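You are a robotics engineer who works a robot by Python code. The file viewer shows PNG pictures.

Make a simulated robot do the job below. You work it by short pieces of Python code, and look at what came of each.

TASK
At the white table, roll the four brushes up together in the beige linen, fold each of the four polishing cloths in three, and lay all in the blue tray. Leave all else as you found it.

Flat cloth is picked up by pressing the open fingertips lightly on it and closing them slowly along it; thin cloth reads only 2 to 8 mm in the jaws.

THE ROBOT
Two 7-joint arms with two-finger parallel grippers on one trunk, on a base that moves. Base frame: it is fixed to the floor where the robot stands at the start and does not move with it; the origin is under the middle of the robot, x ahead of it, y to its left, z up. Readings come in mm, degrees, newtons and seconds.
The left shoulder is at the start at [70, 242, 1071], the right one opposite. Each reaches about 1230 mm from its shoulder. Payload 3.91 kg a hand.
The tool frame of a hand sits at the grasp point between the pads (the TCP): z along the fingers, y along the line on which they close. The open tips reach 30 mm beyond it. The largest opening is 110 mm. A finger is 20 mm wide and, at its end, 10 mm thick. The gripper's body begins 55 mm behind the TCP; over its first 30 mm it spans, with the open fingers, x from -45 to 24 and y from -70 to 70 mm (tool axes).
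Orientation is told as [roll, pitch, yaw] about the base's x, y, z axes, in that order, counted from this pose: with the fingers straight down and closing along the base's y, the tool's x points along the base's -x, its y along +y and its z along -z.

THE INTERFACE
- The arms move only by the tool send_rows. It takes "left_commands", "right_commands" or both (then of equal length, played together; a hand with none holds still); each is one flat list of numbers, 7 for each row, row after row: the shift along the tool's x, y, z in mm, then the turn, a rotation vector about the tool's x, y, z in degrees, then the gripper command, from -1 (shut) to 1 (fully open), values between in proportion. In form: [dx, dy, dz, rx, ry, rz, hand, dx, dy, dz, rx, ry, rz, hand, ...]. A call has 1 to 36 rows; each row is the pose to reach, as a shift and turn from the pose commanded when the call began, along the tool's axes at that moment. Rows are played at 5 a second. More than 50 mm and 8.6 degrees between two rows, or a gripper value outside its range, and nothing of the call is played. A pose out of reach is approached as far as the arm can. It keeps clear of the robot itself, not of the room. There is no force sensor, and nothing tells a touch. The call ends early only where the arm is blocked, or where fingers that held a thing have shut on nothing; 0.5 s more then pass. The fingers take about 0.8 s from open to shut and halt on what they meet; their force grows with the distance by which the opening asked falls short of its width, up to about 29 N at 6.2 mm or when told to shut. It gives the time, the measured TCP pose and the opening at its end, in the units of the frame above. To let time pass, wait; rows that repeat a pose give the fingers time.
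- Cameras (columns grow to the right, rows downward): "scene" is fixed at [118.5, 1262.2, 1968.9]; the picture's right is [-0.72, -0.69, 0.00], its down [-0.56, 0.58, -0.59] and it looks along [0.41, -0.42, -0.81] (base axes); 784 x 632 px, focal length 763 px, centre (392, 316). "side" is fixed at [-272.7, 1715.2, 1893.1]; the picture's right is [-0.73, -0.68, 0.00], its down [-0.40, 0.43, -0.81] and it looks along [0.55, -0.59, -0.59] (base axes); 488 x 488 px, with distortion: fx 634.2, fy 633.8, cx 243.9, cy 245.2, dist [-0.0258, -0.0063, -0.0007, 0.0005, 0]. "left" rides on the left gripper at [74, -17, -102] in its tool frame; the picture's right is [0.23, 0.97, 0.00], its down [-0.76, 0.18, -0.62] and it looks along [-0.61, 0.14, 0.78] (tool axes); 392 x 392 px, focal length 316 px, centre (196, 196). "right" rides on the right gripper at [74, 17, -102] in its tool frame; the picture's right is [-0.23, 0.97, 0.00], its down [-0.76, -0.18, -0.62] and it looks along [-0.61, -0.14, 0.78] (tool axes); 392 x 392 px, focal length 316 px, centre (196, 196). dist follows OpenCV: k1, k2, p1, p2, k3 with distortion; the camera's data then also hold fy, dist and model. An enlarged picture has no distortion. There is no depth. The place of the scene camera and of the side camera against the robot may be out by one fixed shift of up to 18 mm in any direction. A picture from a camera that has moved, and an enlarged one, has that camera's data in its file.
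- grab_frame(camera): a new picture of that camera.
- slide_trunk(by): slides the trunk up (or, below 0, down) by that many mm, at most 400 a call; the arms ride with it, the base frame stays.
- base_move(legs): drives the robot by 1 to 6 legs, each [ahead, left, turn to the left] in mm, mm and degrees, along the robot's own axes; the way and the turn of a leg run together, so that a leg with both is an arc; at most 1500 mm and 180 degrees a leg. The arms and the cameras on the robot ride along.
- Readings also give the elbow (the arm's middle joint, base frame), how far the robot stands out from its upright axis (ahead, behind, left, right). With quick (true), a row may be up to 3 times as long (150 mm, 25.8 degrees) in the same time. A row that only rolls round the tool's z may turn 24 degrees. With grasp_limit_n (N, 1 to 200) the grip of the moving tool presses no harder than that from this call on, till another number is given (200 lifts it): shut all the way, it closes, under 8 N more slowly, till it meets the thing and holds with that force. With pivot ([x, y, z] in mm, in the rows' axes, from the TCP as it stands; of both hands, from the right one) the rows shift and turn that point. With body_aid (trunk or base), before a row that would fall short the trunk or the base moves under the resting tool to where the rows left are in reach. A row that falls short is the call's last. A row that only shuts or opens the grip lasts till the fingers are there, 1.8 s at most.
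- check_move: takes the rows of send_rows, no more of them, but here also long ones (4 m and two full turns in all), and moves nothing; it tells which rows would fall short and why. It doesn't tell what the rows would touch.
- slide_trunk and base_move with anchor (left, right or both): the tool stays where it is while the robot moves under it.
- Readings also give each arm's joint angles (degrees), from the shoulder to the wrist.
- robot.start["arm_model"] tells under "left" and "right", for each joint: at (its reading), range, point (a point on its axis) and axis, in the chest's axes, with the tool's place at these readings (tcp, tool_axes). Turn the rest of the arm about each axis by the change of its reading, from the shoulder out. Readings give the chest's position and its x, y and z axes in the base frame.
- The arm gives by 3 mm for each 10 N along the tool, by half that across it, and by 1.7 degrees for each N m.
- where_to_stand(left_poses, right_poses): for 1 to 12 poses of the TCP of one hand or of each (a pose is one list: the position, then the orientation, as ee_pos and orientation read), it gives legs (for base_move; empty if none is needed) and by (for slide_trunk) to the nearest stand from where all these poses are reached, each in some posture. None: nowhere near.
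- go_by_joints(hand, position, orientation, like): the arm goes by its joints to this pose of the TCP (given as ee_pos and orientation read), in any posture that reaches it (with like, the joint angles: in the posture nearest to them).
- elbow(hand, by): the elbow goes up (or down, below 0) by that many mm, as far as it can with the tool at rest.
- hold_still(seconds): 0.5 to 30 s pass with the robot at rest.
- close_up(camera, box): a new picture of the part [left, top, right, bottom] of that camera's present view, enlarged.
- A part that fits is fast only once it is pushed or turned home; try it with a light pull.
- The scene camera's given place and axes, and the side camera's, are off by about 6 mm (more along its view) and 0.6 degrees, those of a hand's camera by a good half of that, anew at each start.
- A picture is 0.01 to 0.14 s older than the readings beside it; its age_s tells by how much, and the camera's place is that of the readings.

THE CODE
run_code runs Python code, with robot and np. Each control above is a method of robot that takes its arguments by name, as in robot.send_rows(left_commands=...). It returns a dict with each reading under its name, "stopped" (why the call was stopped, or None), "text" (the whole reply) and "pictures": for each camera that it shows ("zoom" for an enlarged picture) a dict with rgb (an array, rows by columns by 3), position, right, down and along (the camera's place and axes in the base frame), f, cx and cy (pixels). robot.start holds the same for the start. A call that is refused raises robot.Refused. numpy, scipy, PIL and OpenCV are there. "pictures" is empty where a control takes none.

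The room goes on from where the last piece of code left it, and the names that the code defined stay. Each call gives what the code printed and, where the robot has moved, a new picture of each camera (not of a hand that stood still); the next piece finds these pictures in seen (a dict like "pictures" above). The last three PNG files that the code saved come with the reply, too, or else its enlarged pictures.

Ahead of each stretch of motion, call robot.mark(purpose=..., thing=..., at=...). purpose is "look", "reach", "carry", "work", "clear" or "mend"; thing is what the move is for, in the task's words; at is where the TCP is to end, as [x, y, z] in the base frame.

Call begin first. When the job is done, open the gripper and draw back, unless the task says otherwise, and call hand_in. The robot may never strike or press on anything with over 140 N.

Request:
begin()

```text
The code runs in /workdir/runs/start0.
t: 0.0
left_ee_pos: [595.6, 677.6, 968.0]
left_orientation: [0.0, 0.1, -0.2]
left_finger_gap: 110.0
left_joint angles: [77.5, 90.0, -67.0, 107.0, 92.8, -99.8, 17.1]
left_elbow: [106.0, 783.0, 1078.0]
right_ee_pos: [749.6, 66.9, 1044.4]
right_orientation: [-0.1, 0.0, 0.0]
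right_finger_gap: 110.0
right_joint angles: [99.7, 21.4, -84.0, 95.5, -80.4, 98.2, -104.8]
right_elbow: [579.0, -406.0, 1161.0]
trunk travel left (down, up): [-516.0, 424.0]
robot x, y, heading: [-4.6, -2.8, -0.0]
stands out: [800.0, 270.0, 860.0, 480.0]
chest position: [8.9, 4.7, 1070.0]
chest axes: [[1.0, -0.0002, -0.0083], [0.0001, 1.0, -0.0044], [0.0083, 0.0044, 1.0]]
at 0 s; pictures: scene, right, left, side
```

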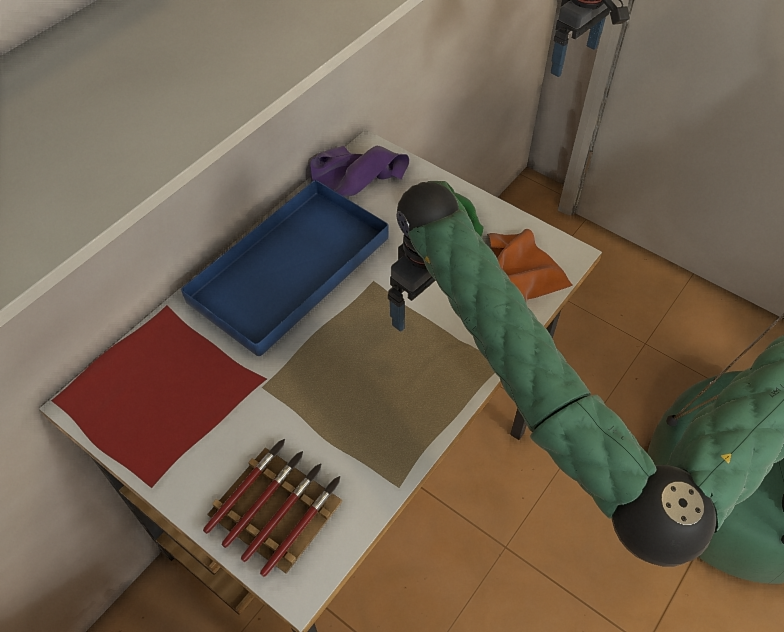

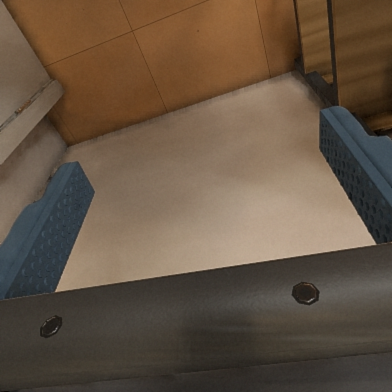

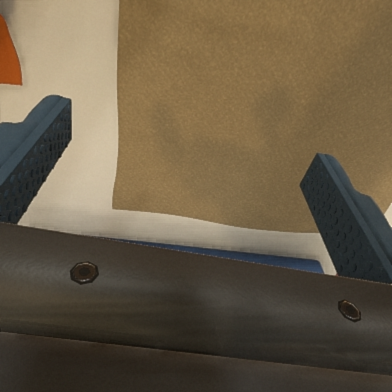

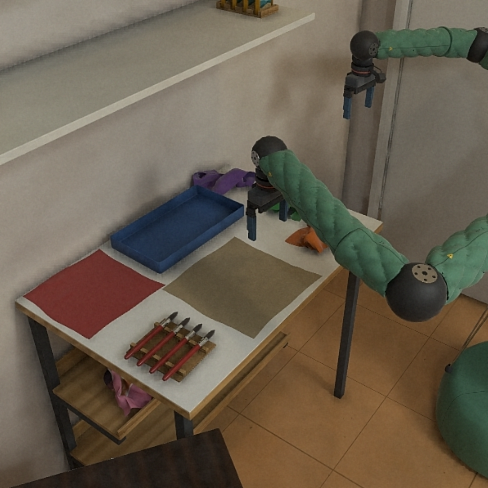

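```python
import numpy as np, json
from PIL import Image
S=robot.start
print(S.keys())
for k,v in S.items():
    if k not in('pictures','text'): print(k, v)
for c,p in S['pictures'].items():
    print(c,{k:(v if k!='rgb' else v.shape) for k,v in p.items()})
r=robot.close_up(camera='scene',box=[290,110,620,330])
Image.fromarray(r['pictures']['zoom']['rgb']).save('a.png')
print({k:(v if k!='rgb' else v.shape) for k,v in r['pictures']['zoom'].items()})
r=robot.close_up(camera='scene',box=[170,400,390,620])
Image.fromarray(r['pictures']['zoom']['rgb']).save('b.png')
r=robot.close_up(camera='side',box=[170,140,400,300])
Image.fromarray(r['pictures']['zoom']['rgb']).save('c.png')
```

```text
dict_keys(['stopped', 'text', 't', 'left_ee_pos', 'left_orientation', 'left_finger_gap', 'left_joint angles', 'left_elbow', 'right_ee_pos', 'right_orientation', 'right_finger_gap', 'right_joint angles', 'right_elbow', 'trunk travel left (down, up)', 'robot x, y, heading', 'stands out', 'chest position', 'chest axes', 'pictures', 'arm_model'])
stopped None
t 0.0
left_ee_pos [595.6, 677.6, 968.0]
left_orientation [0.0, 0.1, -0.2]
left_finger_gap 110.0
left_joint angles [77.5, 90.0, -67.0, 107.0, 92.8, -99.8, 17.1]
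left_elbow [106.0, 783.0, 1078.0]
right_ee_pos [749.6, 66.9, 1044.4]
right_orientation [-0.1, 0.0, 0.0]
right_finger_gap 110.0
right_joint angles [99.7, 21.4, -84.0, 95.5, -80.4, 98.2, -104.8]
right_elbow [579.0, -406.0, 1161.0]
trunk travel left (down, up) [-516.0, 424.0]
robot x, y, heading [-4.6, -2.8, -0.0]
stands out [800.0, 270.0, 860.0, 480.0]
chest position [8.9, 4.7, 1070.0]
chest axes [[1.0, -0.0002, -0.0083], [0.0001, 1.0, -0.0044], [0.0083, 0.0044, 1.0]]
arm_model {'left': {'at': [77.48, 90.02, -66.97, 107.04, 92.81, -99.77, 17.06], 'range': [[-66.0, 170.0], [-23.0, 147.0], [-147.0, 147.0], [2.0, 144.0], [-164.0, 164.0], [-115.0, 115.0], [-172.0, 172.0]], 'point': [[61.1, 151.2, 1.9], [61.1, 237.8, 2.3], [61.1, 400.1, 3.0], [97.3, 778.6, 11.8], [258.0, 767.2, 42.9], [576.6, 667.6, 104.2], [577.4, 668.1, 49.2]], 'axis': [[0.0, -1.0, -0.0044], [0.2088, -0.0043, 0.978], [0.0004, -1.0, -0.0045], [0.1904, 0.0045, -0.9817], [-0.9388, 0.2934, -0.1808], [-0.2962, -0.9551, -0.0119], [-0.0143, -0.0081, 0.9999]], 'slides': [False, False, False, False, False, False, False], 'tcp': [579.3, 669.2, -85.7], 'tool_axes': [[-0.9999, 0.0032, -0.0143], [0.003, 1.0, 0.0081], [0.0143, 0.0081, -0.9999]]}, 'right': {'at': [99.66, 21.4, -84.01, 95.48, -80.43, 98.24, -104.77], 'range': [[-66.0, 170.0], [-23.0, 147.0], [-147.0, 147.0], [2.0, 144.0], [-164.0, 164.0], [-115.0, 115.0], [-172.0, 172.0]], 'point': [[61.2, -160.6, 0.6], [61.2, -247.2, 0.2], [209.9, -306.5, 26.5], [569.4, -410.5, 94.2], [644.4, -268.1, 125.4], [729.2, 56.4, 177.8], [730.0, 56.8, 122.9]], 'axis': [[0.0, -1.0, -0.0044], [0.1759, 0.0043, -0.9844], [0.9165, -0.3656, 0.1621], [-0.2124, -0.1014, 0.9719], [0.2498, 0.9559, 0.1544], [-0.9669, 0.2549, -0.0137], [0.0161, 0.0073, -0.9998]], 'slides': [False, False, False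, False, False, False, False], 'tcp': [732.2, 57.8, -12.1], 'tool_axes': [[-0.9999, -0.0001, -0.0161], [-0.0002, 1.0, 0.0073], [0.0161, 0.0073, -0.9998]]}}
scene {'position': array([ 118.5, 1262.2, 1968.9]), 'right': array([-0.7211, -0.6928,  0.    ]), 'down': array([-0.5608,  0.5837, -0.5873]), 'along': array([ 0.4069, -0.4235, -0.8094]), 'f': 763.3, 'cx': 392.0, 'cy': 316.0, 'age_s': 0.091, 'rgb': (632, 784, 3)}
right {'position': array([ 674.6,   83.6, 1145.4]), 'right': array([ 0.2261,  0.9741, -0.0012]), 'down': array([ 0.762 , -0.1761,  0.6232]), 'along': array([ 0.6068, -0.1418, -0.7821]), 'f': 315.6, 'cx': 196.0, 'cy': 196.0, 'age_s': 0.101, 'rgb': (392, 392, 3)}
left {'position': array([ 521.8,  660.8, 1070.3]), 'right': array([-2.250e-01,  9.744e-01, -1.000e-04]), 'down': array([0.7633, 0.1762, 0.6216]), 'along': array([ 0.6056,  0.1398, -0.7834]), 'f': 315.6, 'cx': 196.0, 'cy': 196.0, 'age_s': 0.109, 'rgb': (392, 392, 3)}
side {'position': array([-272.7, 1715.2, 1893.1]), 'right': array([-0.7301, -0.6833,  0.    ]), 'down': array([-0.403 ,  0.4306, -0.8076]), 'along': array([ 0.5518, -0.5896, -0.5898]), 'f': 634.2, 'cx': 243.9, 'cy': 245.2, 'fy': 633.8, 'dist': array([-0.0258, -0.0063, -0.0007,  0.0005,  0.    ]), 'model': 'radial', 'age_s': 0.104, 'rgb': (488, 488, 3)}
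{'position': array([ 118.5, 1262.2, 1968.9]), 'right': array([-0.7211, -0.6928,  0.    ]), 'down': array([-0.5608,  0.5837, -0.5873]), 'along': array([ 0.4069, -0.4235, -0.8094]), 'f': 1813.3, 'cx': 242.3, 'cy': 544.1, 'age_s': 0.091, 'rgb': (632, 784, 3)}
at 0 s; pictures: a.png, b.png, c.png
```

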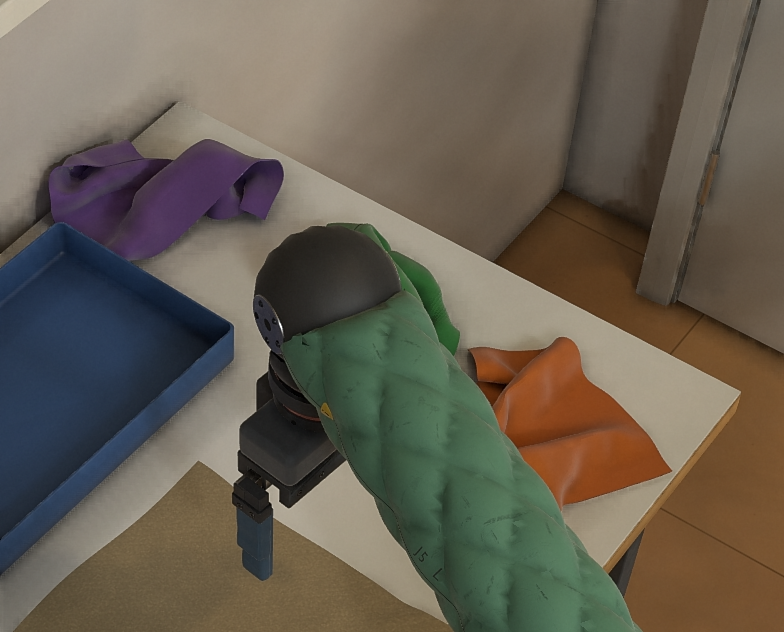

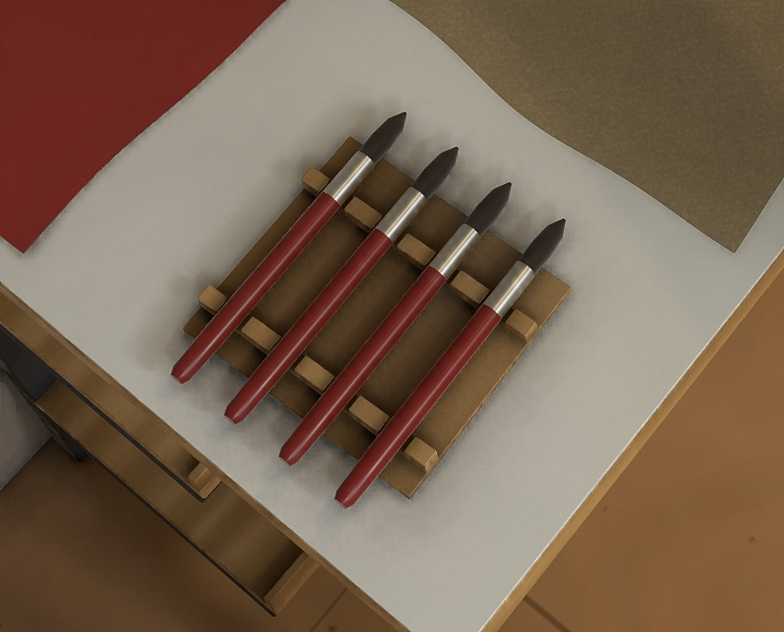

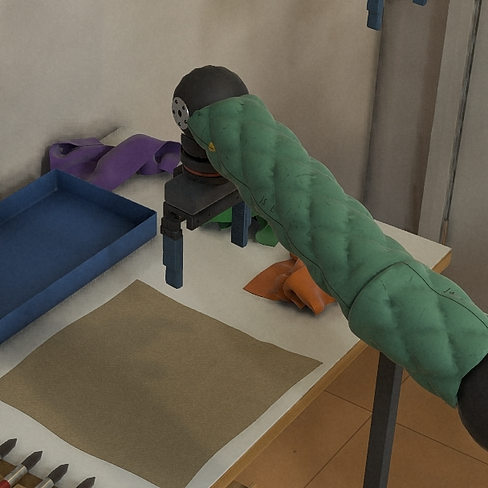

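```python
import cv2
def ray(p,u,v):
    fy=p.get('fy',p['f'])
    x=(u-p['cx'])/p['f']; y=(v-p['cy'])/fy
    if 'dist' in p and p['dist'] is not None:
        K=np.array([[p['f'],0,p['cx']],[0,fy,p['cy']],[0,0,1]])
        x,y=cv2.undistortPoints(np.array([[[u,v]]],float),K,np.array(p['dist']))[0,0]
    d=np.array(p['along'])+x*np.array(p['right'])+y*np.array(p['down'])
    return np.array(p['position'],float),d/np.linalg.norm(d)
def onz(p,u,v,z):
    o,d=ray(p,u,v); return o+d*(z-o[2])/d[2]
def tri(*obs):
    A=np.zeros((3,3));b=np.zeros(3);R=[]
    for p,u,v in obs:
        o,d=ray(p,u,v);M=np.eye(3)-np.outer(d,d);A+=M;b+=M@o;R.append((o,M))
    X=np.linalg.solve(A,b)
    return X.round(1),[round(float(np.linalg.norm(M@(X-o))),1) for o,M in R]
def proj(p,X):
    X=np.atleast_2d(np.array(X,float))-np.array(p['position'])
    z=X@np.array(p['along']);x=X@np.array(p['right'])/z;y=X@np.array(p['down'])/z
    if 'dist' in p and p['dist'] is not None:
        k1,k2,p1,p2,k3=p['dist'];r2=x*x+y*y;s=1+k1*r2+k2*r2*r2+k3*r2**3
        x,y=x*s+2*p1*x*y+p2*(r2+2*x*x),y*s+p1*(r2+2*y*y)+2*p2*x*y
    return np.stack([x*p['f']+p['cx'],y*p.get('fy',p['f'])+p['cy']],-1)
def zoom(cam,box,name=None):
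    r=robot.close_up(camera=cam,box=[int(b) for b in box]);p=r['pictures']['zoom']
    if name: Image.fromarray(p['rgb']).save(name)
    return p
P0=S['pictures'];sc=P0['scene'];sd=P0['side'];lf=P0['left']
for n,a,b in [('table far-left',(40,408),(16,299)),('table near right',(601,252),(382,222)),('red c1',(166,305),(99,250)),('red c2',(266,378),(165,285)),('red c3',(152,487),(89,338)),('red c4',(51,400),(24,296)),('lin1',(374,281),(235,237)),('lin2',(398,487),(252,337)),('tray1',(181,291),(111,235)),('tray2',(258,345),(159,261)),('tray3',(388,224),(243,205)),('tray4',(316,181),(195,184))]:
    print(n,tri((sc,*a),(sd,*b)))
z1=zoom('scene',[30,260,300,500],'a.png')
z2=zoom('scene',[240,260,520,500],'b.png')
z3=zoom('side',[0,230,260,488],'c.png')
```

```text
table far-left (array([ 991.4, 1218.9,  826.2]), [0.7, 0.7])
table near right (array([510.3, 259. , 813.9]), [3.3, 3.3])
red c1 (array([1027.4,  934.3,  810.6]), [0.1, 0.1])
red c2 (array([766.9, 910. , 813.5]), [1.0, 1.0])
red c3 (array([ 738.3, 1172.4,  824.2]), [2.1, 2.1])
red c4 (array([ 994.2, 1196.5,  821.1]), [0.6, 0.6])
lin1 (array([784.4, 621.7, 812.2]), [1.6, 1.6])
lin2 (array([456.8, 901.8, 823.5]), [3.8, 3.8])
tray1 (array([984.5, 914.3, 873.7]), [0.2, 0.2])
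tray2 (array([800. , 893.7, 866.9]), [3.4, 3.4])
tray3 (array([844.3, 521.9, 851.1]), [2.6, 2.6])
tray4 (array([1031.1,  544.3,  858.9]), [4.0, 4.0])
at 0 s; pictures: a.png, b.png, c.png
```

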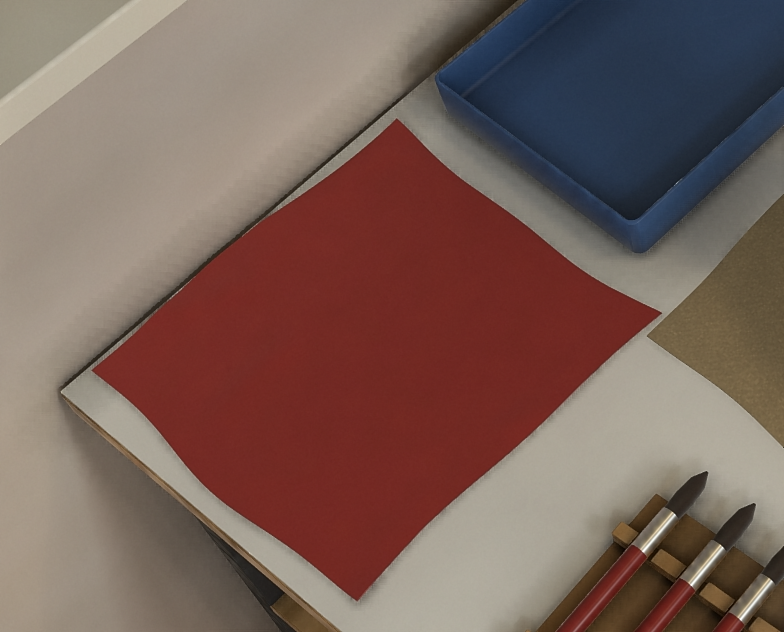

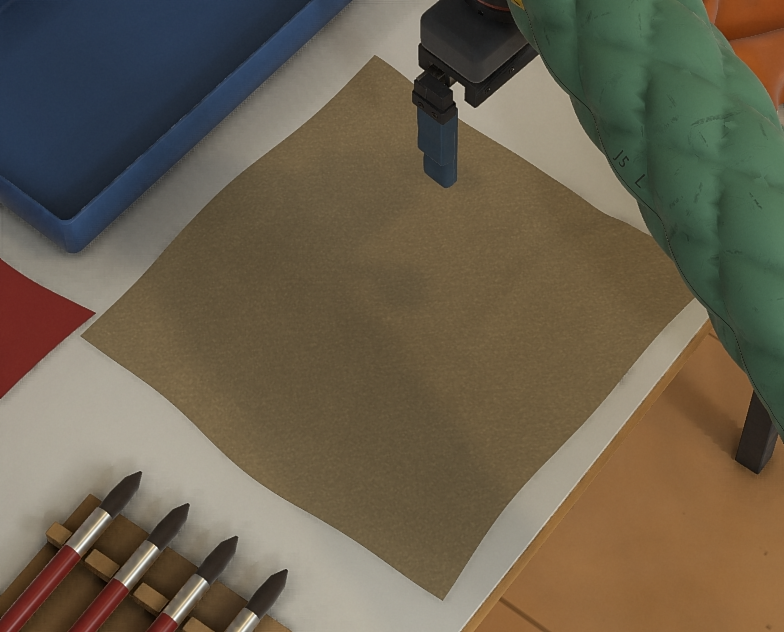

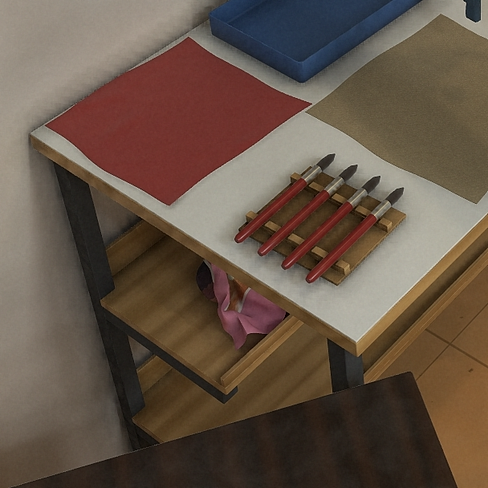

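```python
zl=zoom('left',[0,0,392,392])
print(tri((sc,374.5,281),(lf,112,208)), tri((sd,235,237),(lf,112,208)))
def topview(p,z,x0=380,x1=1120,y0=200,y1=1300,s=1.0,grid=True):
    # picture: up = +x, left = +y
    W=int((y1-y0)*s);H=int((x1-x0)*s)
    yy=y1-(np.arange(W)+.5)/s; xx=x1-(np.arange(H)+.5)/s
    Y,X=np.meshgrid(yy,xx)
    uv=proj(p,np.stack([X.ravel(),Y.ravel(),np.full(X.size,z)],-1)).astype(np.float32).reshape(H,W,2)
    im=cv2.remap(np.ascontiguousarray(p['rgb']),uv[...,0]-.5,uv[...,1]-.5,cv2.INTER_CUBIC)
    if grid:
        st=50 if s>=1.5 else 100
        ov=im.copy()
        for x in range(int(np.ceil(x0/st))*st,int(x1),st):
            r=int((x1-x)*s);cv2.line(ov,(0,r),(W,r),(255,255,0),1)
        for y in range(int(np.ceil(y0/st))*st,int(y1),st):
            c=int((y1-y)*s);cv2.line(ov,(c,0),(c,H),(255,255,0),1)
        im=cv2.addWeighted(im,.75,ov,.25,0)
        for x in range(int(np.ceil(x0/st))*st,int(x1),st):
            r=int((x1-x)*s);cv2.putText(im,str(x),(2,r-2),0,.4,(255,255,255),1)
        for y in range(int(np.ceil(y0/st))*st,int(y1),st):
            c=int((y1-y)*s);cv2.putText(im,str(y),(c+2,12),0,.4,(255,255,255),1)
    return im
def save(im,n): Image.fromarray(im).save(n)
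save(topview(sc,815),'a.png'); save(topview(sd,815),'b.png')
z4=zoom('scene',[360,240,460,340],'c.png')
print(proj(z4,[[595.6,677.6+55,968-30],[595.6,677.6+65,968-30],[585.6,677.6+65,938],[605.6,677.6+65,938],[585.6,677.6+55,938]]))
```

```text
(array([787.7, 614.3, 789.7]), [8.0, 8.0]) (array([779.2, 620.8, 804. ]), [10.3, 10.3])
[[366.2572906  591.04458335]
 [339.79040951 613.97080732]
 [367.94176037 636.14456677]
 [311.82194573 591.94110113]
 [394.3994105  613.06843984]]
at 0 s; pictures: a.png, b.png, c.png
```

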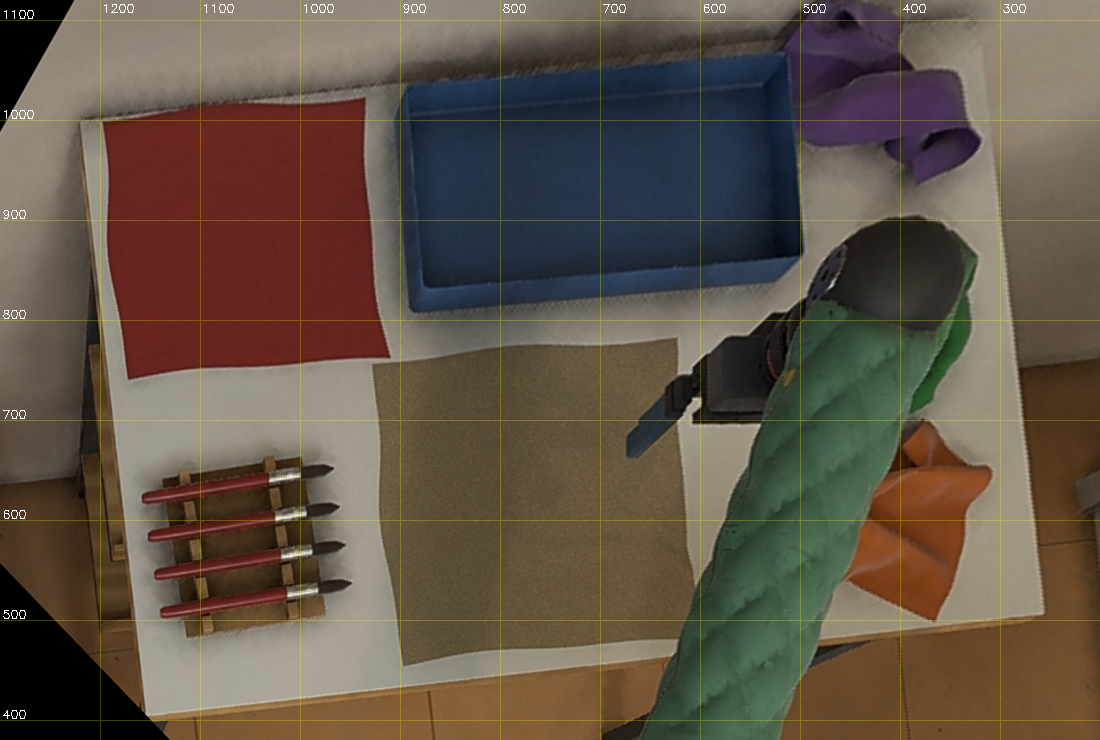

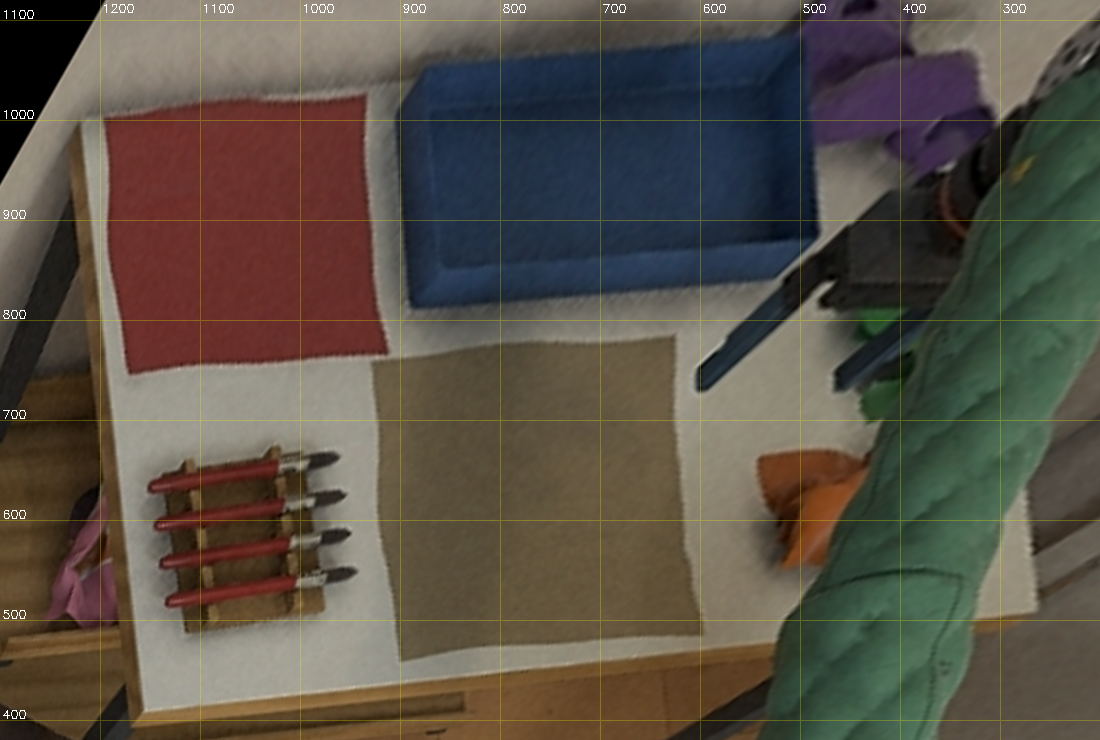

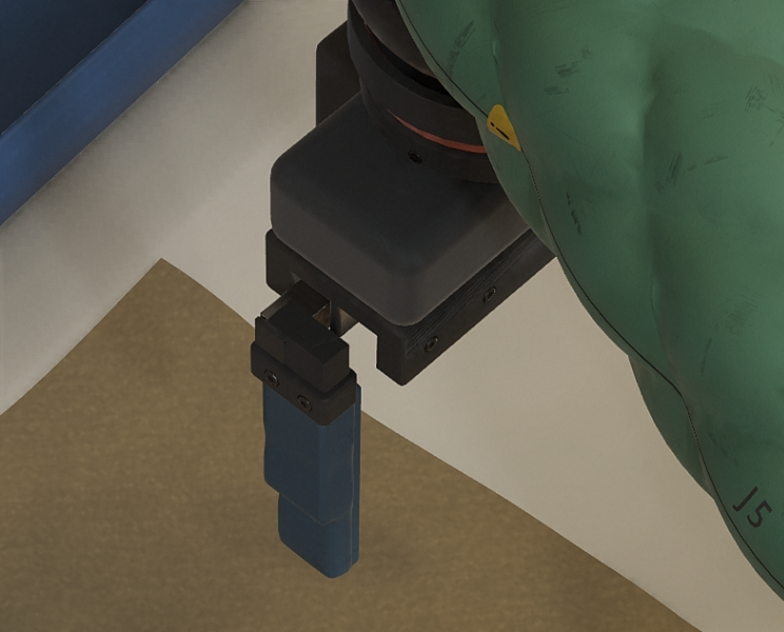

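```python
za=zoom('side',[0,300,330,488]);zb=zoom('scene',[200,480,620,632])
def gam(im,g=0.6): return (255*(im/255.)**g).astype(np.uint8)
save(gam(za['rgb']),'a.png');save(gam(zb['rgb']),'b.png')
zc=zoom('scene',[300,130,420,210]);save(gam(zc['rgb'],.8),'c.png')
for z in (750,800,900,1000,1100,1200):
    print(z,onz(sd,219,430,z).round(),onz(sd,0,487,z).round(),onz(sd,243,487,z).round(),proj(sc,onz(sd,219,430,z)).round())
```

```text
750 [ 368. 1111.  750.] [ 590. 1514.  750.] [ 234. 1177.  750.] [[342. 639.]]
800 [ 340. 1137.  800.] [ 552. 1523.  800.] [ 212. 1200.  800.] [[341. 659.]]
900 [ 284. 1190.  900.] [ 477. 1541.  900.] [ 167. 1248.  900.] [[337. 707.]]
1000 [ 228. 1243. 1000.] [ 401. 1558. 1000.] [ 123. 1295. 1000.] [[332. 769.]]
1100 [ 172. 1296. 1100.] [ 326. 1576. 1100.] [  79. 1342. 1100.] [[326. 853.]]
1200 [ 116. 1349. 1200.] [ 250. 1593. 1200.] [  34. 1389. 1200.] [[316. 974.]]
at 0 s; pictures: a.png, b.png, c.png
```

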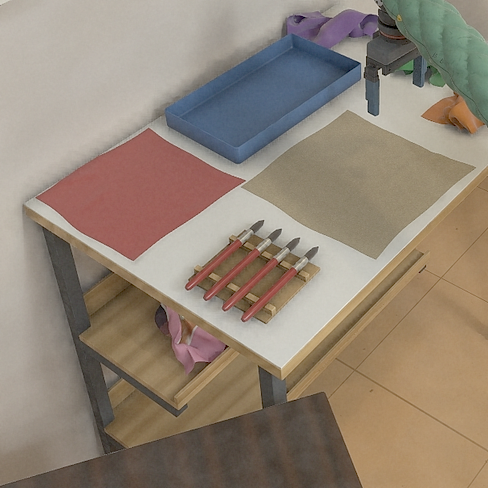

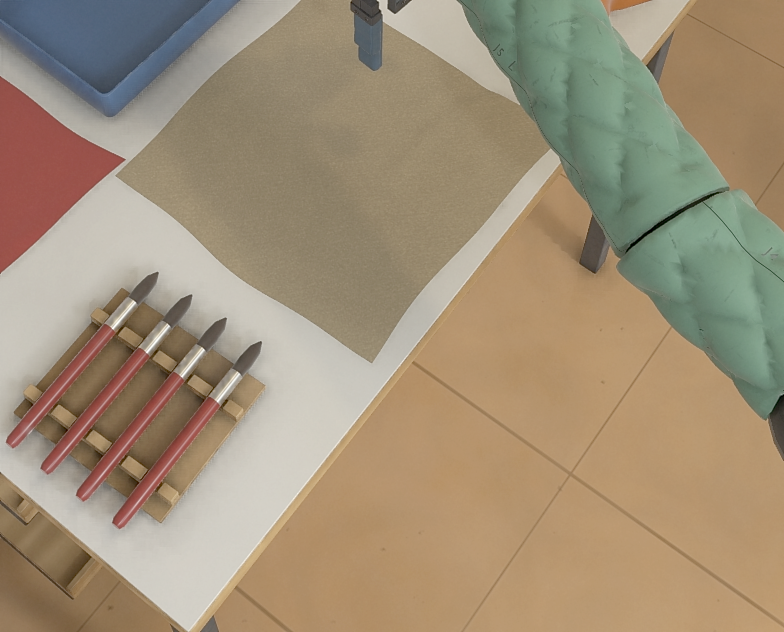

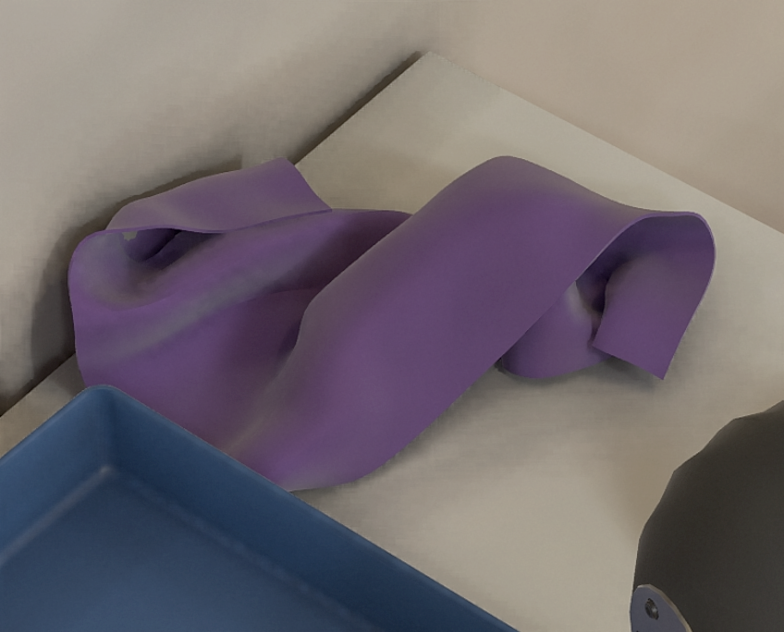

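```python
from scipy.spatial.transform import Rotation as Rot, Slerp
R0=np.diag([-1.,1,-1])
def Rm(rpy): return Rot.from_euler('xyz',rpy,degrees=True).as_matrix()@R0
def rpy(R): return Rot.from_matrix(R@R0).as_euler('xyz',degrees=True)
def tips(pos,ori,gap):
    R=Rm(ori);out={}
    for s in(1,-1):
        out[s]=np.array([np.array(pos)+R@np.array([x,s*(gap/2+y),30]) for x,y in[(-10,0),(10,0),(10,10),(-10,10)]])
    return out
def drawtips(p,st,hand):
    im=gam(p['rgb'],.7).copy();T=tips(st[hand+'_ee_pos'],st[hand+'_orientation'],st[hand+'_finger_gap'])
    for s in T:
        uv=proj(p,T[s]);cv2.polylines(im,[np.round(uv-.5).astype(np.int32)],True,(255,255,0),1);print(hand,s,uv.mean(0).round(1))
    return im
zs1=zoom('scene',[525,0,625,100]);zs2=zoom('side',[318,55,398,135]);zs3=zoom('side',[226,175,306,255])
save(drawtips(zs1,S,'right'),'a.png');save(drawtips(zs2,S,'right'),'b.png');save(drawtips(zs3,S,'left'),'c.png')
# shelf edge
def plane(p,a,b):
    o,d1=ray(p,*a);_,d2=ray(p,*b);n=np.cross(d1,d2);return n/np.linalg.norm(n),o
n,o=plane(sc,(0,309),(408,0))
for uv in[(0,156),(150,88),(313,14)]:
    o2,d=ray(sd,*uv);print((o2+d*((o-o2)@n)/(d@n)).round())
```

```text
right 1 [294.2 540.7]
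right -1 [516.8 371.1]
right 1 [196.1 421.6]
right -1 [325.1 351.1]
left 1 [190.3 428.9]
left -1 [375.1 311.1]
[ 672. 1306. 1389.]
[ 716.  942. 1387.]
[ 786.  311. 1390.]
at 0 s; pictures: a.png, b.png, c.png
```

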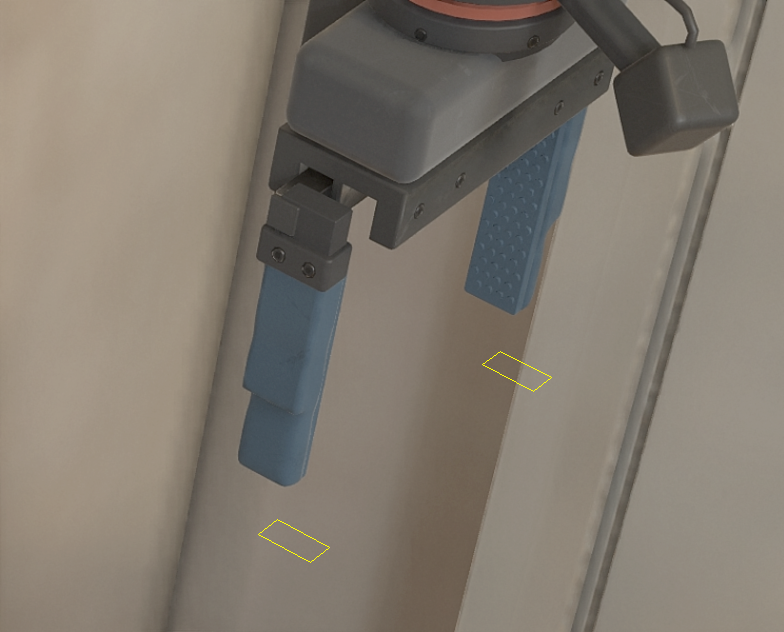

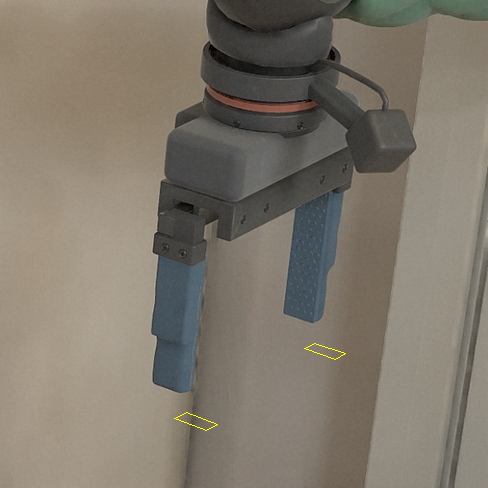

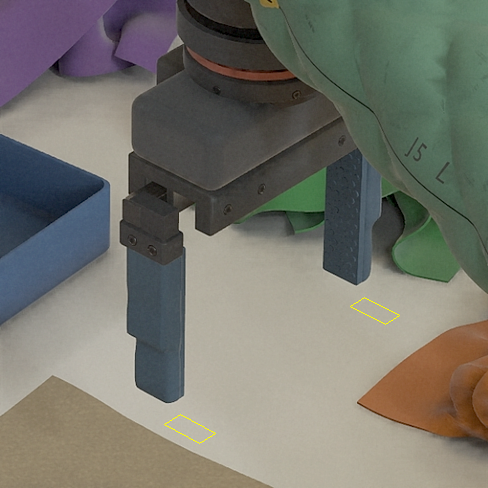

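```python
from scipy.optimize import least_squares
zs0=zoom('scene',[290,110,620,330]);zs9=zoom('side',[170,140,400,300])
TR=tips(S['right_ee_pos'],S['right_orientation'],110);TL=tips(S['left_ee_pos'],S['left_orientation'],110)
# index: 0:(x=-10,inner) 1:(x=+10,inner) 2:(+10,outer) 3:(-10,outer)
known=[('scene',zs1,TR[-1][0],(465,290)),('scene',zs1,TR[-1][1],(516,314)),('scene',zs1,TR[1][3],(238,462)),('scene',zs1,TR[1][2],(290,488)),
('side',zs2,TR[-1][0],(284,312)),('side',zs2,TR[-1][1],(314,323)),('side',zs2,TR[1][3],(152,383)),('side',zs2,TR[1][2],(183,394)),
('side',zs3,TL[-1][0],(323,270)),('side',zs3,TL[-1][1],(357,285)),('side',zs3,TL[1][3],(135,388)),('side',zs3,TL[1][2],(170,405)),
('scene',z4,TL[1][3],(279,541)),('scene',z4,TL[1][2],(334,581))]
shared={'r1':[('scene',z1,(397,119)),('side',z3,(189,37))],'r2':[('scene',z1,(661,313)),('side',z3,(312,104))],'r3':[('scene',z1,(357,601)),('side',z3,(168,206))],'r4':[('scene',z1,(92,371)),('side',z3,(45,126))],
'l1':[('scene',z2,(375,55)),('side',z3,(441,14)),('left',lf,(112,208))],'l2':[('scene',z2,(81,336)),('side',z3,(305,111))],'l3':[('scene',z2,(443,600)),('side',z3,(474,203))],
'tnr':[('scene',zs0,(741,391)),('side',zs9,(451,248))],'tnl':[('scene',zb,(190,630)),('side',z3,(357,342))]}
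CAL={c:np.zeros(6) for c in('scene','side','left','right')}
def corr(p,cam,x=None):
    x=CAL[cam] if x is None else x
    q=dict(p);A=np.array([p['right'],p['down'],p['along']],float).T
    U,_,Vt=np.linalg.svd(A);A=U@Vt
    q['position']=np.array(p['position'])+(x[:3] if cam in('scene','side') else A@x[:3])
    A=A@Rot.from_rotvec(np.radians(x[3:])).as_matrix()
    q['right'],q['down'],q['along']=A.T
    return q
ZTprior=None
def calib():
    global ZT
    names=list(shared);cams=['scene','side','left','right']
    x0=np.zeros(28+2*len(names));x0[27]=805
    for i,n in enumerate(names):
        c,p,uv=shared[n][0];x0[28+2*i:30+2*i]=onz(p,*uv,805)[:2]
    def f(x):
        C={c:x[6*i:6*i+6] for i,c in enumerate(cams)};r=[]
        r+=list(x[24:27]/9)
        for c in('scene','side'): r+=list((C[c][:3]-x[24:27])/4.5)+list(C[c][3:]/.4)
        for c in('left','right'): r+=list(C[c][:3]/2.2)+list(C[c][3:]/.25)
        if ZTprior is not None: r.append((x[27]-ZTprior)/.5)
        def e(c,p,X,uv,s):
            q=corr(p,c,C[c]);d=(X-q['position'])@q['along'];return list((proj(q,X)[0]-uv)*d/p['f']/s)
        for c,p,X,uv in known: r+=e(c,p,X,np.array(uv),1.0)
        for i,n in enumerate(names):
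            X=np.r_[x[28+2*i:30+2*i],x[27]+(0 if n[0]=='t' else 1.5)]
            for c,p,uv in shared[n]: r+=e(c,p,X,np.array(uv),1.0)
        return np.array(r)
    s=least_squares(f,x0);x=s.x
    for i,c in enumerate(cams): CAL[c]=x[6*i:6*i+6];print(c,CAL[c].round(2))
    ZT=x[27];cov=np.linalg.inv(s.jac.T@s.jac);print('ZT',ZT,np.sqrt(cov[27,27]),'rms',np.sqrt((s.fun**2).mean()),abs(s.fun).max())
    return {n:x[28+2*i:30+2*i].round(1) for i,n in enumerate(names)}
PT=calib();print(PT)
```

```text
scene [ -2.61  -8.62 -17.94  -0.32   0.02   0.27]
side [ -9.47  -7.76 -10.36  -0.25   0.02   0.03]
left [ 0.74  0.56  0.17 -0.04  0.06 -0.01]
right [-0.  0.  0. -0.  0.  0.]
ZT 798.528147556912 2.280609547658672 rms 0.47918621240138876 1.4985313495928043
{'r1': array([1010.5,  930.4]), 'r2': array([752.1, 906.8]), 'r3': array([ 732.5, 1168. ]), 'r4': array([ 988.2, 1192.1]), 'l1': array([769.9, 622.1]), 'l2': array([746.2, 924.4]), 'l3': array([447.2, 895.1]), 'tnr': array([495.8, 258.3]), 'tnl': array([ 397.9, 1149.1])}
at 0 s; pictures: 016_zoom.png, 017_zoom.png
```

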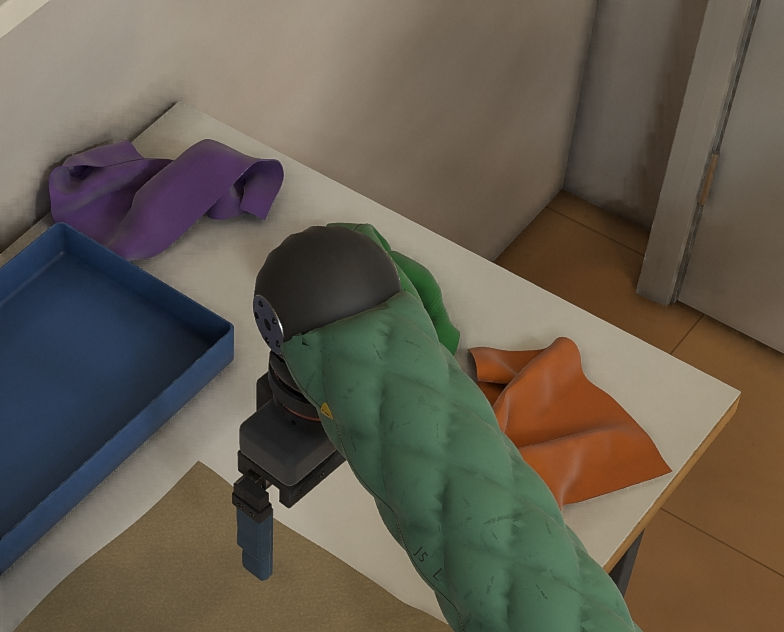

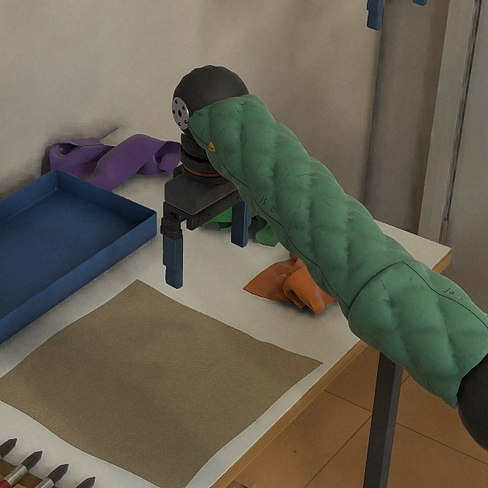

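```python
ZT=799.0
TH=6.27; TO=np.array([446.85,703.7,0.])
RT=Rot.from_euler('z',TH,degrees=True).as_matrix()
def T2B(p): return np.array(p,float)@RT.T+TO+[0,0,ZT]
def B2T(p): return (np.array(p,float)-TO-[0,0,ZT])@RT
def tcam(p,cam):
    q=corr(p,cam);q['position']=B2T(q['position'])
    for k in('right','down','along'): q[k]=q[k]@RT
    return q
def Z(cam,box,name=None,g=None):
    p=tcam(zoom(cam,box),cam)
    if name: save(p['rgb'] if g is None else gam(p['rgb'],g),name)
    return p
def G(cam): return tcam(robot.grab_frame(camera=cam)['pictures'][cam],cam)
def ZA(cam,a0,a1,b0,b1,name=None,h=(0,40),g=.75):
    p=G(cam);uv=proj(p,[[a,b,z] for a in(a0,a1) for b in(b0,b1) for z in h])
    H,W=p['rgb'].shape[:2];lo=np.maximum(uv.min(0),0);hi=np.minimum(uv.max(0),[W,H])
    return Z(cam,[lo[0],lo[1],hi[0],hi[1]],name,g)
def TV(cam,a0,a1,b0,b1,h=1.5,s=2,name=None,g=.75):
    p=ZA(cam,a0,a1,b0,b1,h=(h,));im=gam(topview(p,h,a0,a1,b0,b1,s),g)
    if name: save(im,name)
    return p
TV('scene',-30,640,-480,480,s=1.2,name='a.png')
pb=ZA('scene',60,270,220,470,'b.png');pc=ZA('side',60,270,220,470,'c.png')
```

```text
at 0 s; pictures: a.png, b.png, c.png
```

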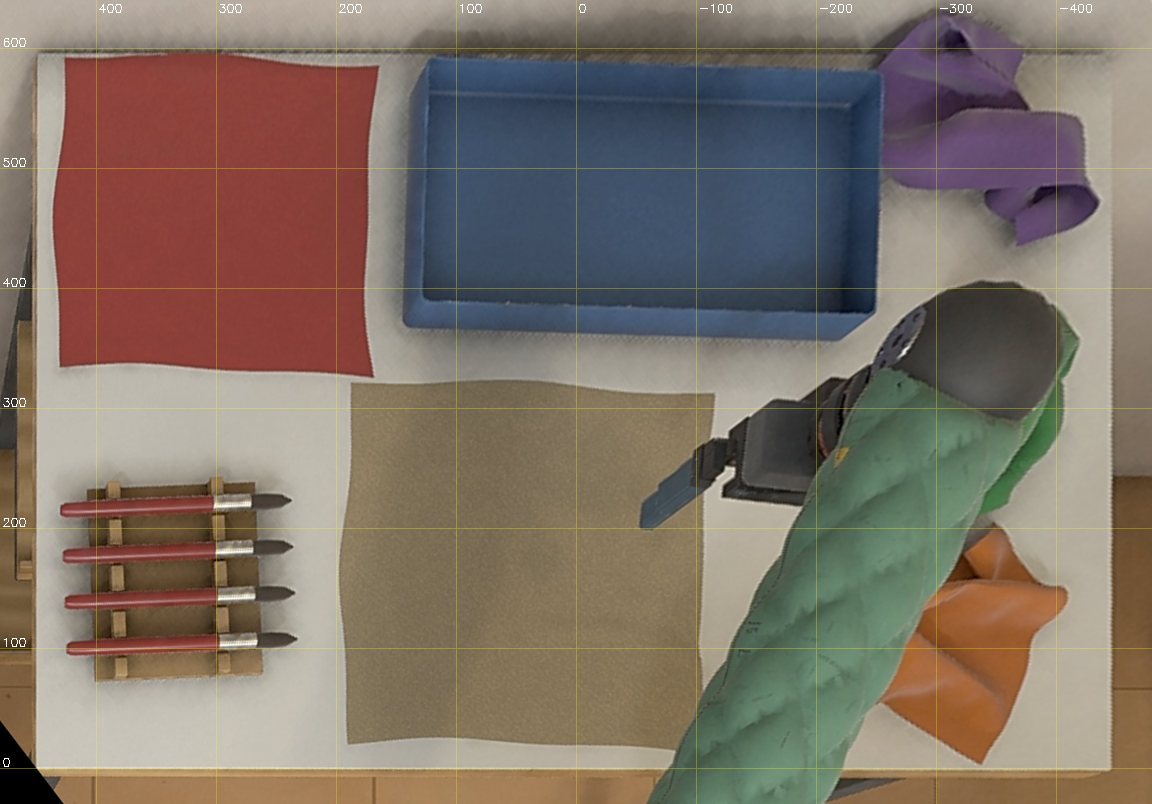

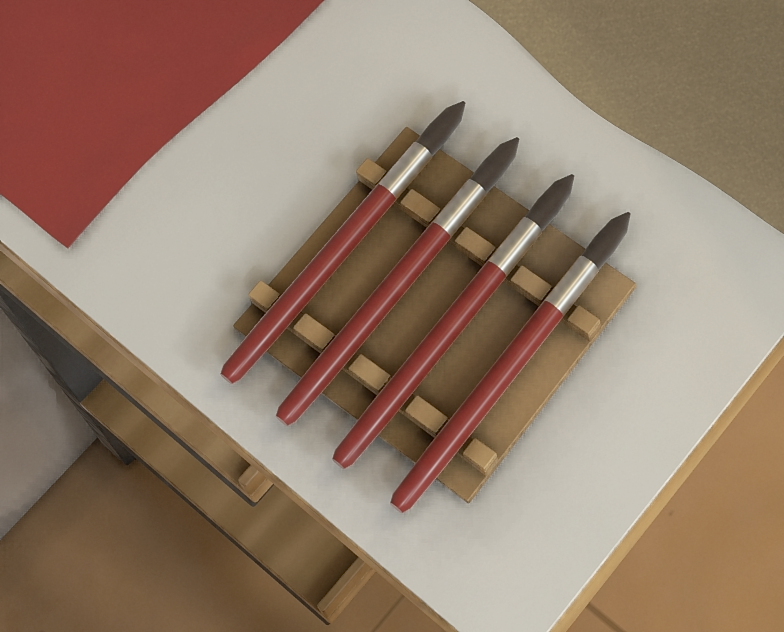

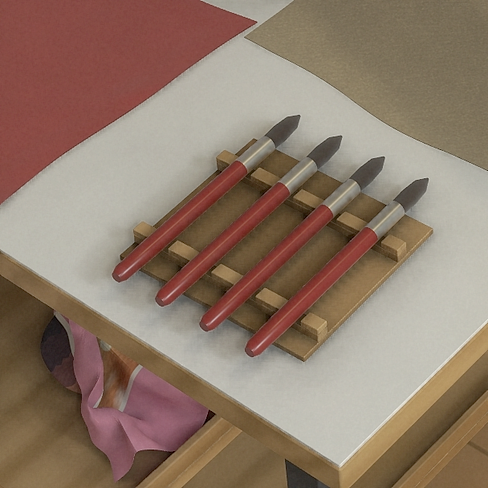

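```python
BT=[((464,102),(299,116)),((518,139),(341,137)),((572,176),(384,158)),((629,213),(428,179))]
BE=[((229,378),(118,277)),((284,419),(161,301)),((341,463),(205,326)),((399,506),(251,352))]
for t,e in zip(BT,BE):
    print(tri((pb,*t[0]),(pc,*t[1])),tri((pb,*e[0]),(pc,*e[1])))
print('rack',tri((pb,635,283),(pc,432,228)),tri((pb,469,496),(pc,303,355)),'peg',tri((pb,486,464),(pc,317,330)))
print('dia',np.linalg.norm(onz(pb,462,412,20)-onz(pb,481,426,20)))
for n,uv in [('tray',(181,291)),('tray',(258,345)),('tray',(388,224)),('tray',(316,181))]:
    print(n,onz(tcam(sc,'scene'),*uv,45).round())
print(B2T([0,0,0]),B2T(S['left_ee_pos']),B2T(S['right_ee_pos']))
print(B2T([716-8,942-8,1387-16]))
print(robot.check_move(left_commands=[0,0,-20,0,0,-96,1])['text'])
```

```text
(array([215.5, 242.2,  18.6]), [0.1, 0.1]) (array([206.5, 430.5,  18.9]), [0.1, 0.1])
(array([177.2, 240.9,  18.7]), [0.2, 0.2]) (array([169.3, 428.6,  18.5]), [0.1, 0.1])
(array([139.3, 239.6,  19. ]), [0.5, 0.5]) (array([130.9, 427.5,  19.2]), [0.1, 0.1])
(array([101.3, 237.5,  19.2]), [0.4, 0.4]) (array([ 93.6, 425.3,  17.8]), [0.2, 0.2])
rack (array([ 78.2, 262.1,   5.5]), [0.2, 0.2]) (array([ 73.7, 398.7,   4.4]), [0.2, 0.2]) peg (array([ 75. , 383.1,  13.1]), [0.2, 0.2])
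dia 12.410549584238062
tray [556. 142.  45.]
tray [363. 144.  45.]
tray [ 355. -218.   45.]
tray [ 545. -223.   45.]
[-521.03085942 -650.68844775 -799.        ] [145.00973682 -42.18943858 169.        ] [ 231.39164742 -666.05533404  245.4       ]
[284.73982457 200.40120959 572.        ]
every row is in reach
at 0 s; pictures: scene, side
```

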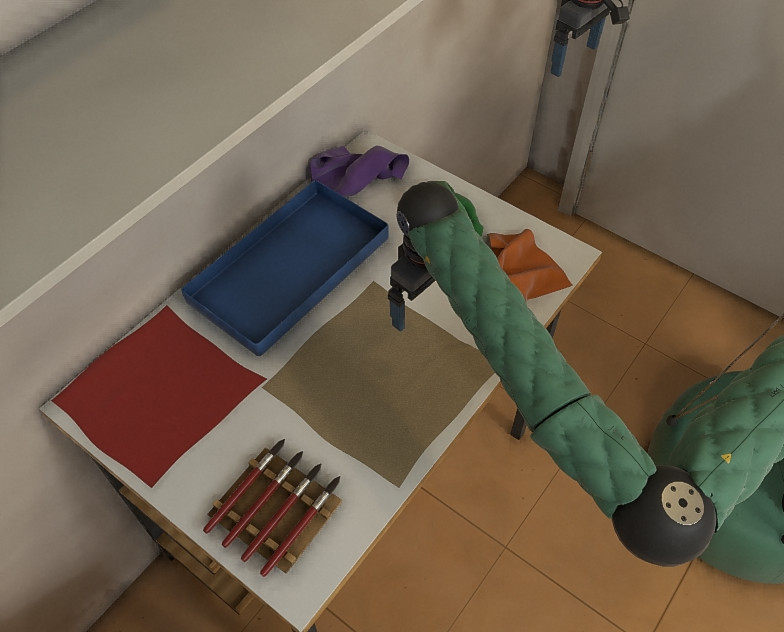

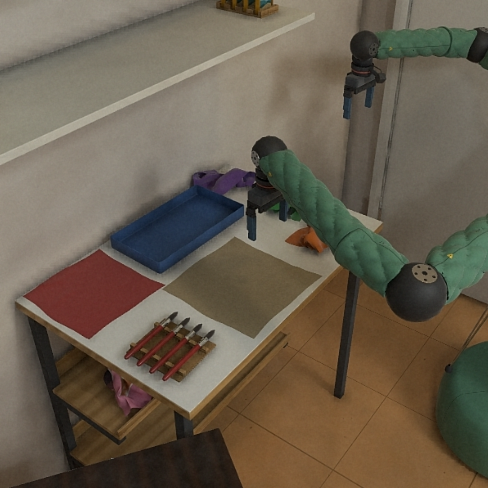

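```python
def O(yaw=0,la=0,lb=0):
    # fingers down with yaw (table frame); body leans toward +a by la, toward +b by lb
    return Rot.from_euler('y',la,degrees=True).as_matrix()@Rot.from_euler('x',-lb,degrees=True).as_matrix()@Rot.from_euler('z',yaw,degrees=True).as_matrix()@R0
def gv(mm): return float(np.clip(mm/55.-1,-1,1))
ST=S;CMD={}
def meas(h,st=None):
    st=st or ST
    return B2T(st[h+'_ee_pos']),RT.T@Rm(st[h+'_orientation'])
def sync(h,g=None):
    p,R=meas(h);CMD[h]=[p,R,CMD[h][2] if g is None else g]
for h in('left','right'): sync(h,110)
def tip(h,cmd=False):
    p,R=(CMD[h][:2] if cmd else meas(h));return p+R[:,2]*30
def K(t=None,R=None,g=None,v=200,n=None,w=38):
    # t: fingertip centre (30 mm beyond the TCP) in the table frame
    return dict(t=None if t is None else np.array(t,float),R=R,g=g,v=v,n=n,w=w)
def plan(keys):
    hs=list(keys);cur={h:[tip(h,True),CMD[h][1],CMD[h][2]] for h in hs};out={h:[] for h in hs}
    for i in range(max(len(keys[h]) for h in hs)):
        n=1;tg={}
        for h in hs:
            k=keys[h][i] if i<len(keys[h]) and keys[h][i] is not None else K()
            t,R,g=cur[h];t2=t if k['t'] is None else k['t'];R2=R if k['R'] is None else k['R'];g2=g if k['g'] is None else k['g']
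            ang=np.degrees(Rot.from_matrix(R.T@R2).magnitude());d=max(np.linalg.norm(t2-t),np.linalg.norm(t2-R2[:,2]*30-t+R[:,2]*30))
            n=max(n,int(np.ceil(d/48)),int(np.ceil(ang/8.4)),k['n'] if k['n'] else max(int(np.ceil(d/(k['v']/5)-1e-6)),int(np.ceil(ang/(k['w']/5)-1e-6))))
            tg[h]=[t2,R2,g2]
        for h in hs:
            t,R,g=cur[h];t2,R2,g2=tg[h];rv=Rot.from_matrix(R.T@R2).as_rotvec()
            for j in range(1,n+1):
                s=j/n;Rj=R@Rot.from_rotvec(rv*s).as_matrix()
                out[h].append((t+(t2-t)*s-Rj[:,2]*30,Rj,g+(g2-g)*s))
            cur[h]=tg[h]
    return out
def rows(h,seq,base=None):
    p0,R_=(base or CMD[h])[:2];o=[]
    for p,R,g in seq: o+=list(R_.T@(p-p0))+list(np.degrees(Rot.from_matrix(R_.T@R).as_rotvec()))+[gv(g)]
    return [round(float(x),4) for x in o]
def report(hs=('left','right')):
    for h in hs:
        p,R=meas(h);e=p-CMD[h][0]
        print(h,'tip',tip(h).round(1),'err',e.round(1),round(float(np.degrees(Rot.from_matrix(R.T@CMD[h][1]).magnitude())),1),'gap',ST[h+'_finger_gap'],'J',np.round(ST[h+'_joint angles']).astype(int).tolist(),'elb',B2T(ST[h+'_elbow']).round())
def upd(r):
    global ST
    ST={**ST,**{k:v for k,v in r.items() if k!='pictures'}}
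def play(out,quiet=False,**kw):
    hs=list(out);N=len(out[hs[0]]);nc=int(np.ceil(N/36));m=int(np.ceil(N/nc))
    for i in range(0,N,m):
        r=robot.send_rows(**{h+'_commands':rows(h,out[h][i:i+m]) for h in hs},**kw);upd(r)
        for h in hs: CMD[h]=list(out[h][i:i+m][-1])
        if r['stopped']:
            print('STOPPED',r['stopped']);print(r['text']);report(hs);raise RuntimeError('stopped')
    if not quiet: print('t',ST['t']);report(hs)
    return r
def go(left=None,right=None,quiet=False,**kw):
    return play(plan({h:k for h,k in(('left',left),('right',right)) if k}),quiet,**kw)
def chk(left=None,right=None):
    out=plan({h:k for h,k in(('left',left),('right',right)) if k});N=len(next(iter(out.values())))
    idx=np.unique(np.round(np.linspace(0,N-1,min(N,36))).astype(int))
    r=robot.check_move(**{h+'_commands':rows(h,[out[h][i] for i in idx]) for h in out});print(N,'rows:',r['text'])
def mark(purpose,thing,t,R=None):
    R=O() if R is None else R
    robot.mark(purpose=purpose,thing=thing,at=[round(float(x),1) for x in T2B(np.array(t,float)-R[:,2]*30)])
Rl=O(95,0,-30);tl=[40,110,200]
ks=[K(tl,Rl,45)]
chk(left=ks)
mark('look','furniture beside the white table',tl,Rl)
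r=go(left=ks)
print(r['text'])
```

```text
14 rows: every row is in reach
t 3.9
left tip [ 38.6 108.8 202.3] err [-1.4 -1.3  2.2] 0.2 gap 45.1 J [76, 103, -64, 114, 68, -108, 107] elb [-445.  124.  307.]
t: 3.9
left_ee_pos: [475.0, 801.1, 1027.2]
left_orientation: [-2.8, -30.0, 101.9]
left_finger_gap: 45.1
left_joint angles: [76.5, 102.6, -64.3, 114.5, 67.8, -108.2, 107.0]
left_elbow: [-9.0, 778.0, 1106.1]
right_ee_pos: [749.8, 66.9, 1044.2]
right_orientation: [-0.1, 0.1, 0.0]
right_finger_gap: 110.0
right_joint angles: [99.6, 21.3, -84.1, 95.3, -80.4, 98.3, -104.9]
right_elbow: [579.0, -405.0, 1161.0]
left joints allow a turn about the tool's z of: [280.0, -60.0]
trunk travel left (down, up): [-516.0, 424.0]
robot x, y, heading: [-4.6, -2.8, -0.0]
stands out: [800.0, 270.0, 860.0, 480.0]
chest position: [7.7, 4.8, 1070.0]
chest axes: [[1.0, -0.0002, -0.0072], [0.0001, 1.0, -0.0044], [0.0072, 0.0044, 1.0]]
at 4 s; pictures: scene, left, side
```

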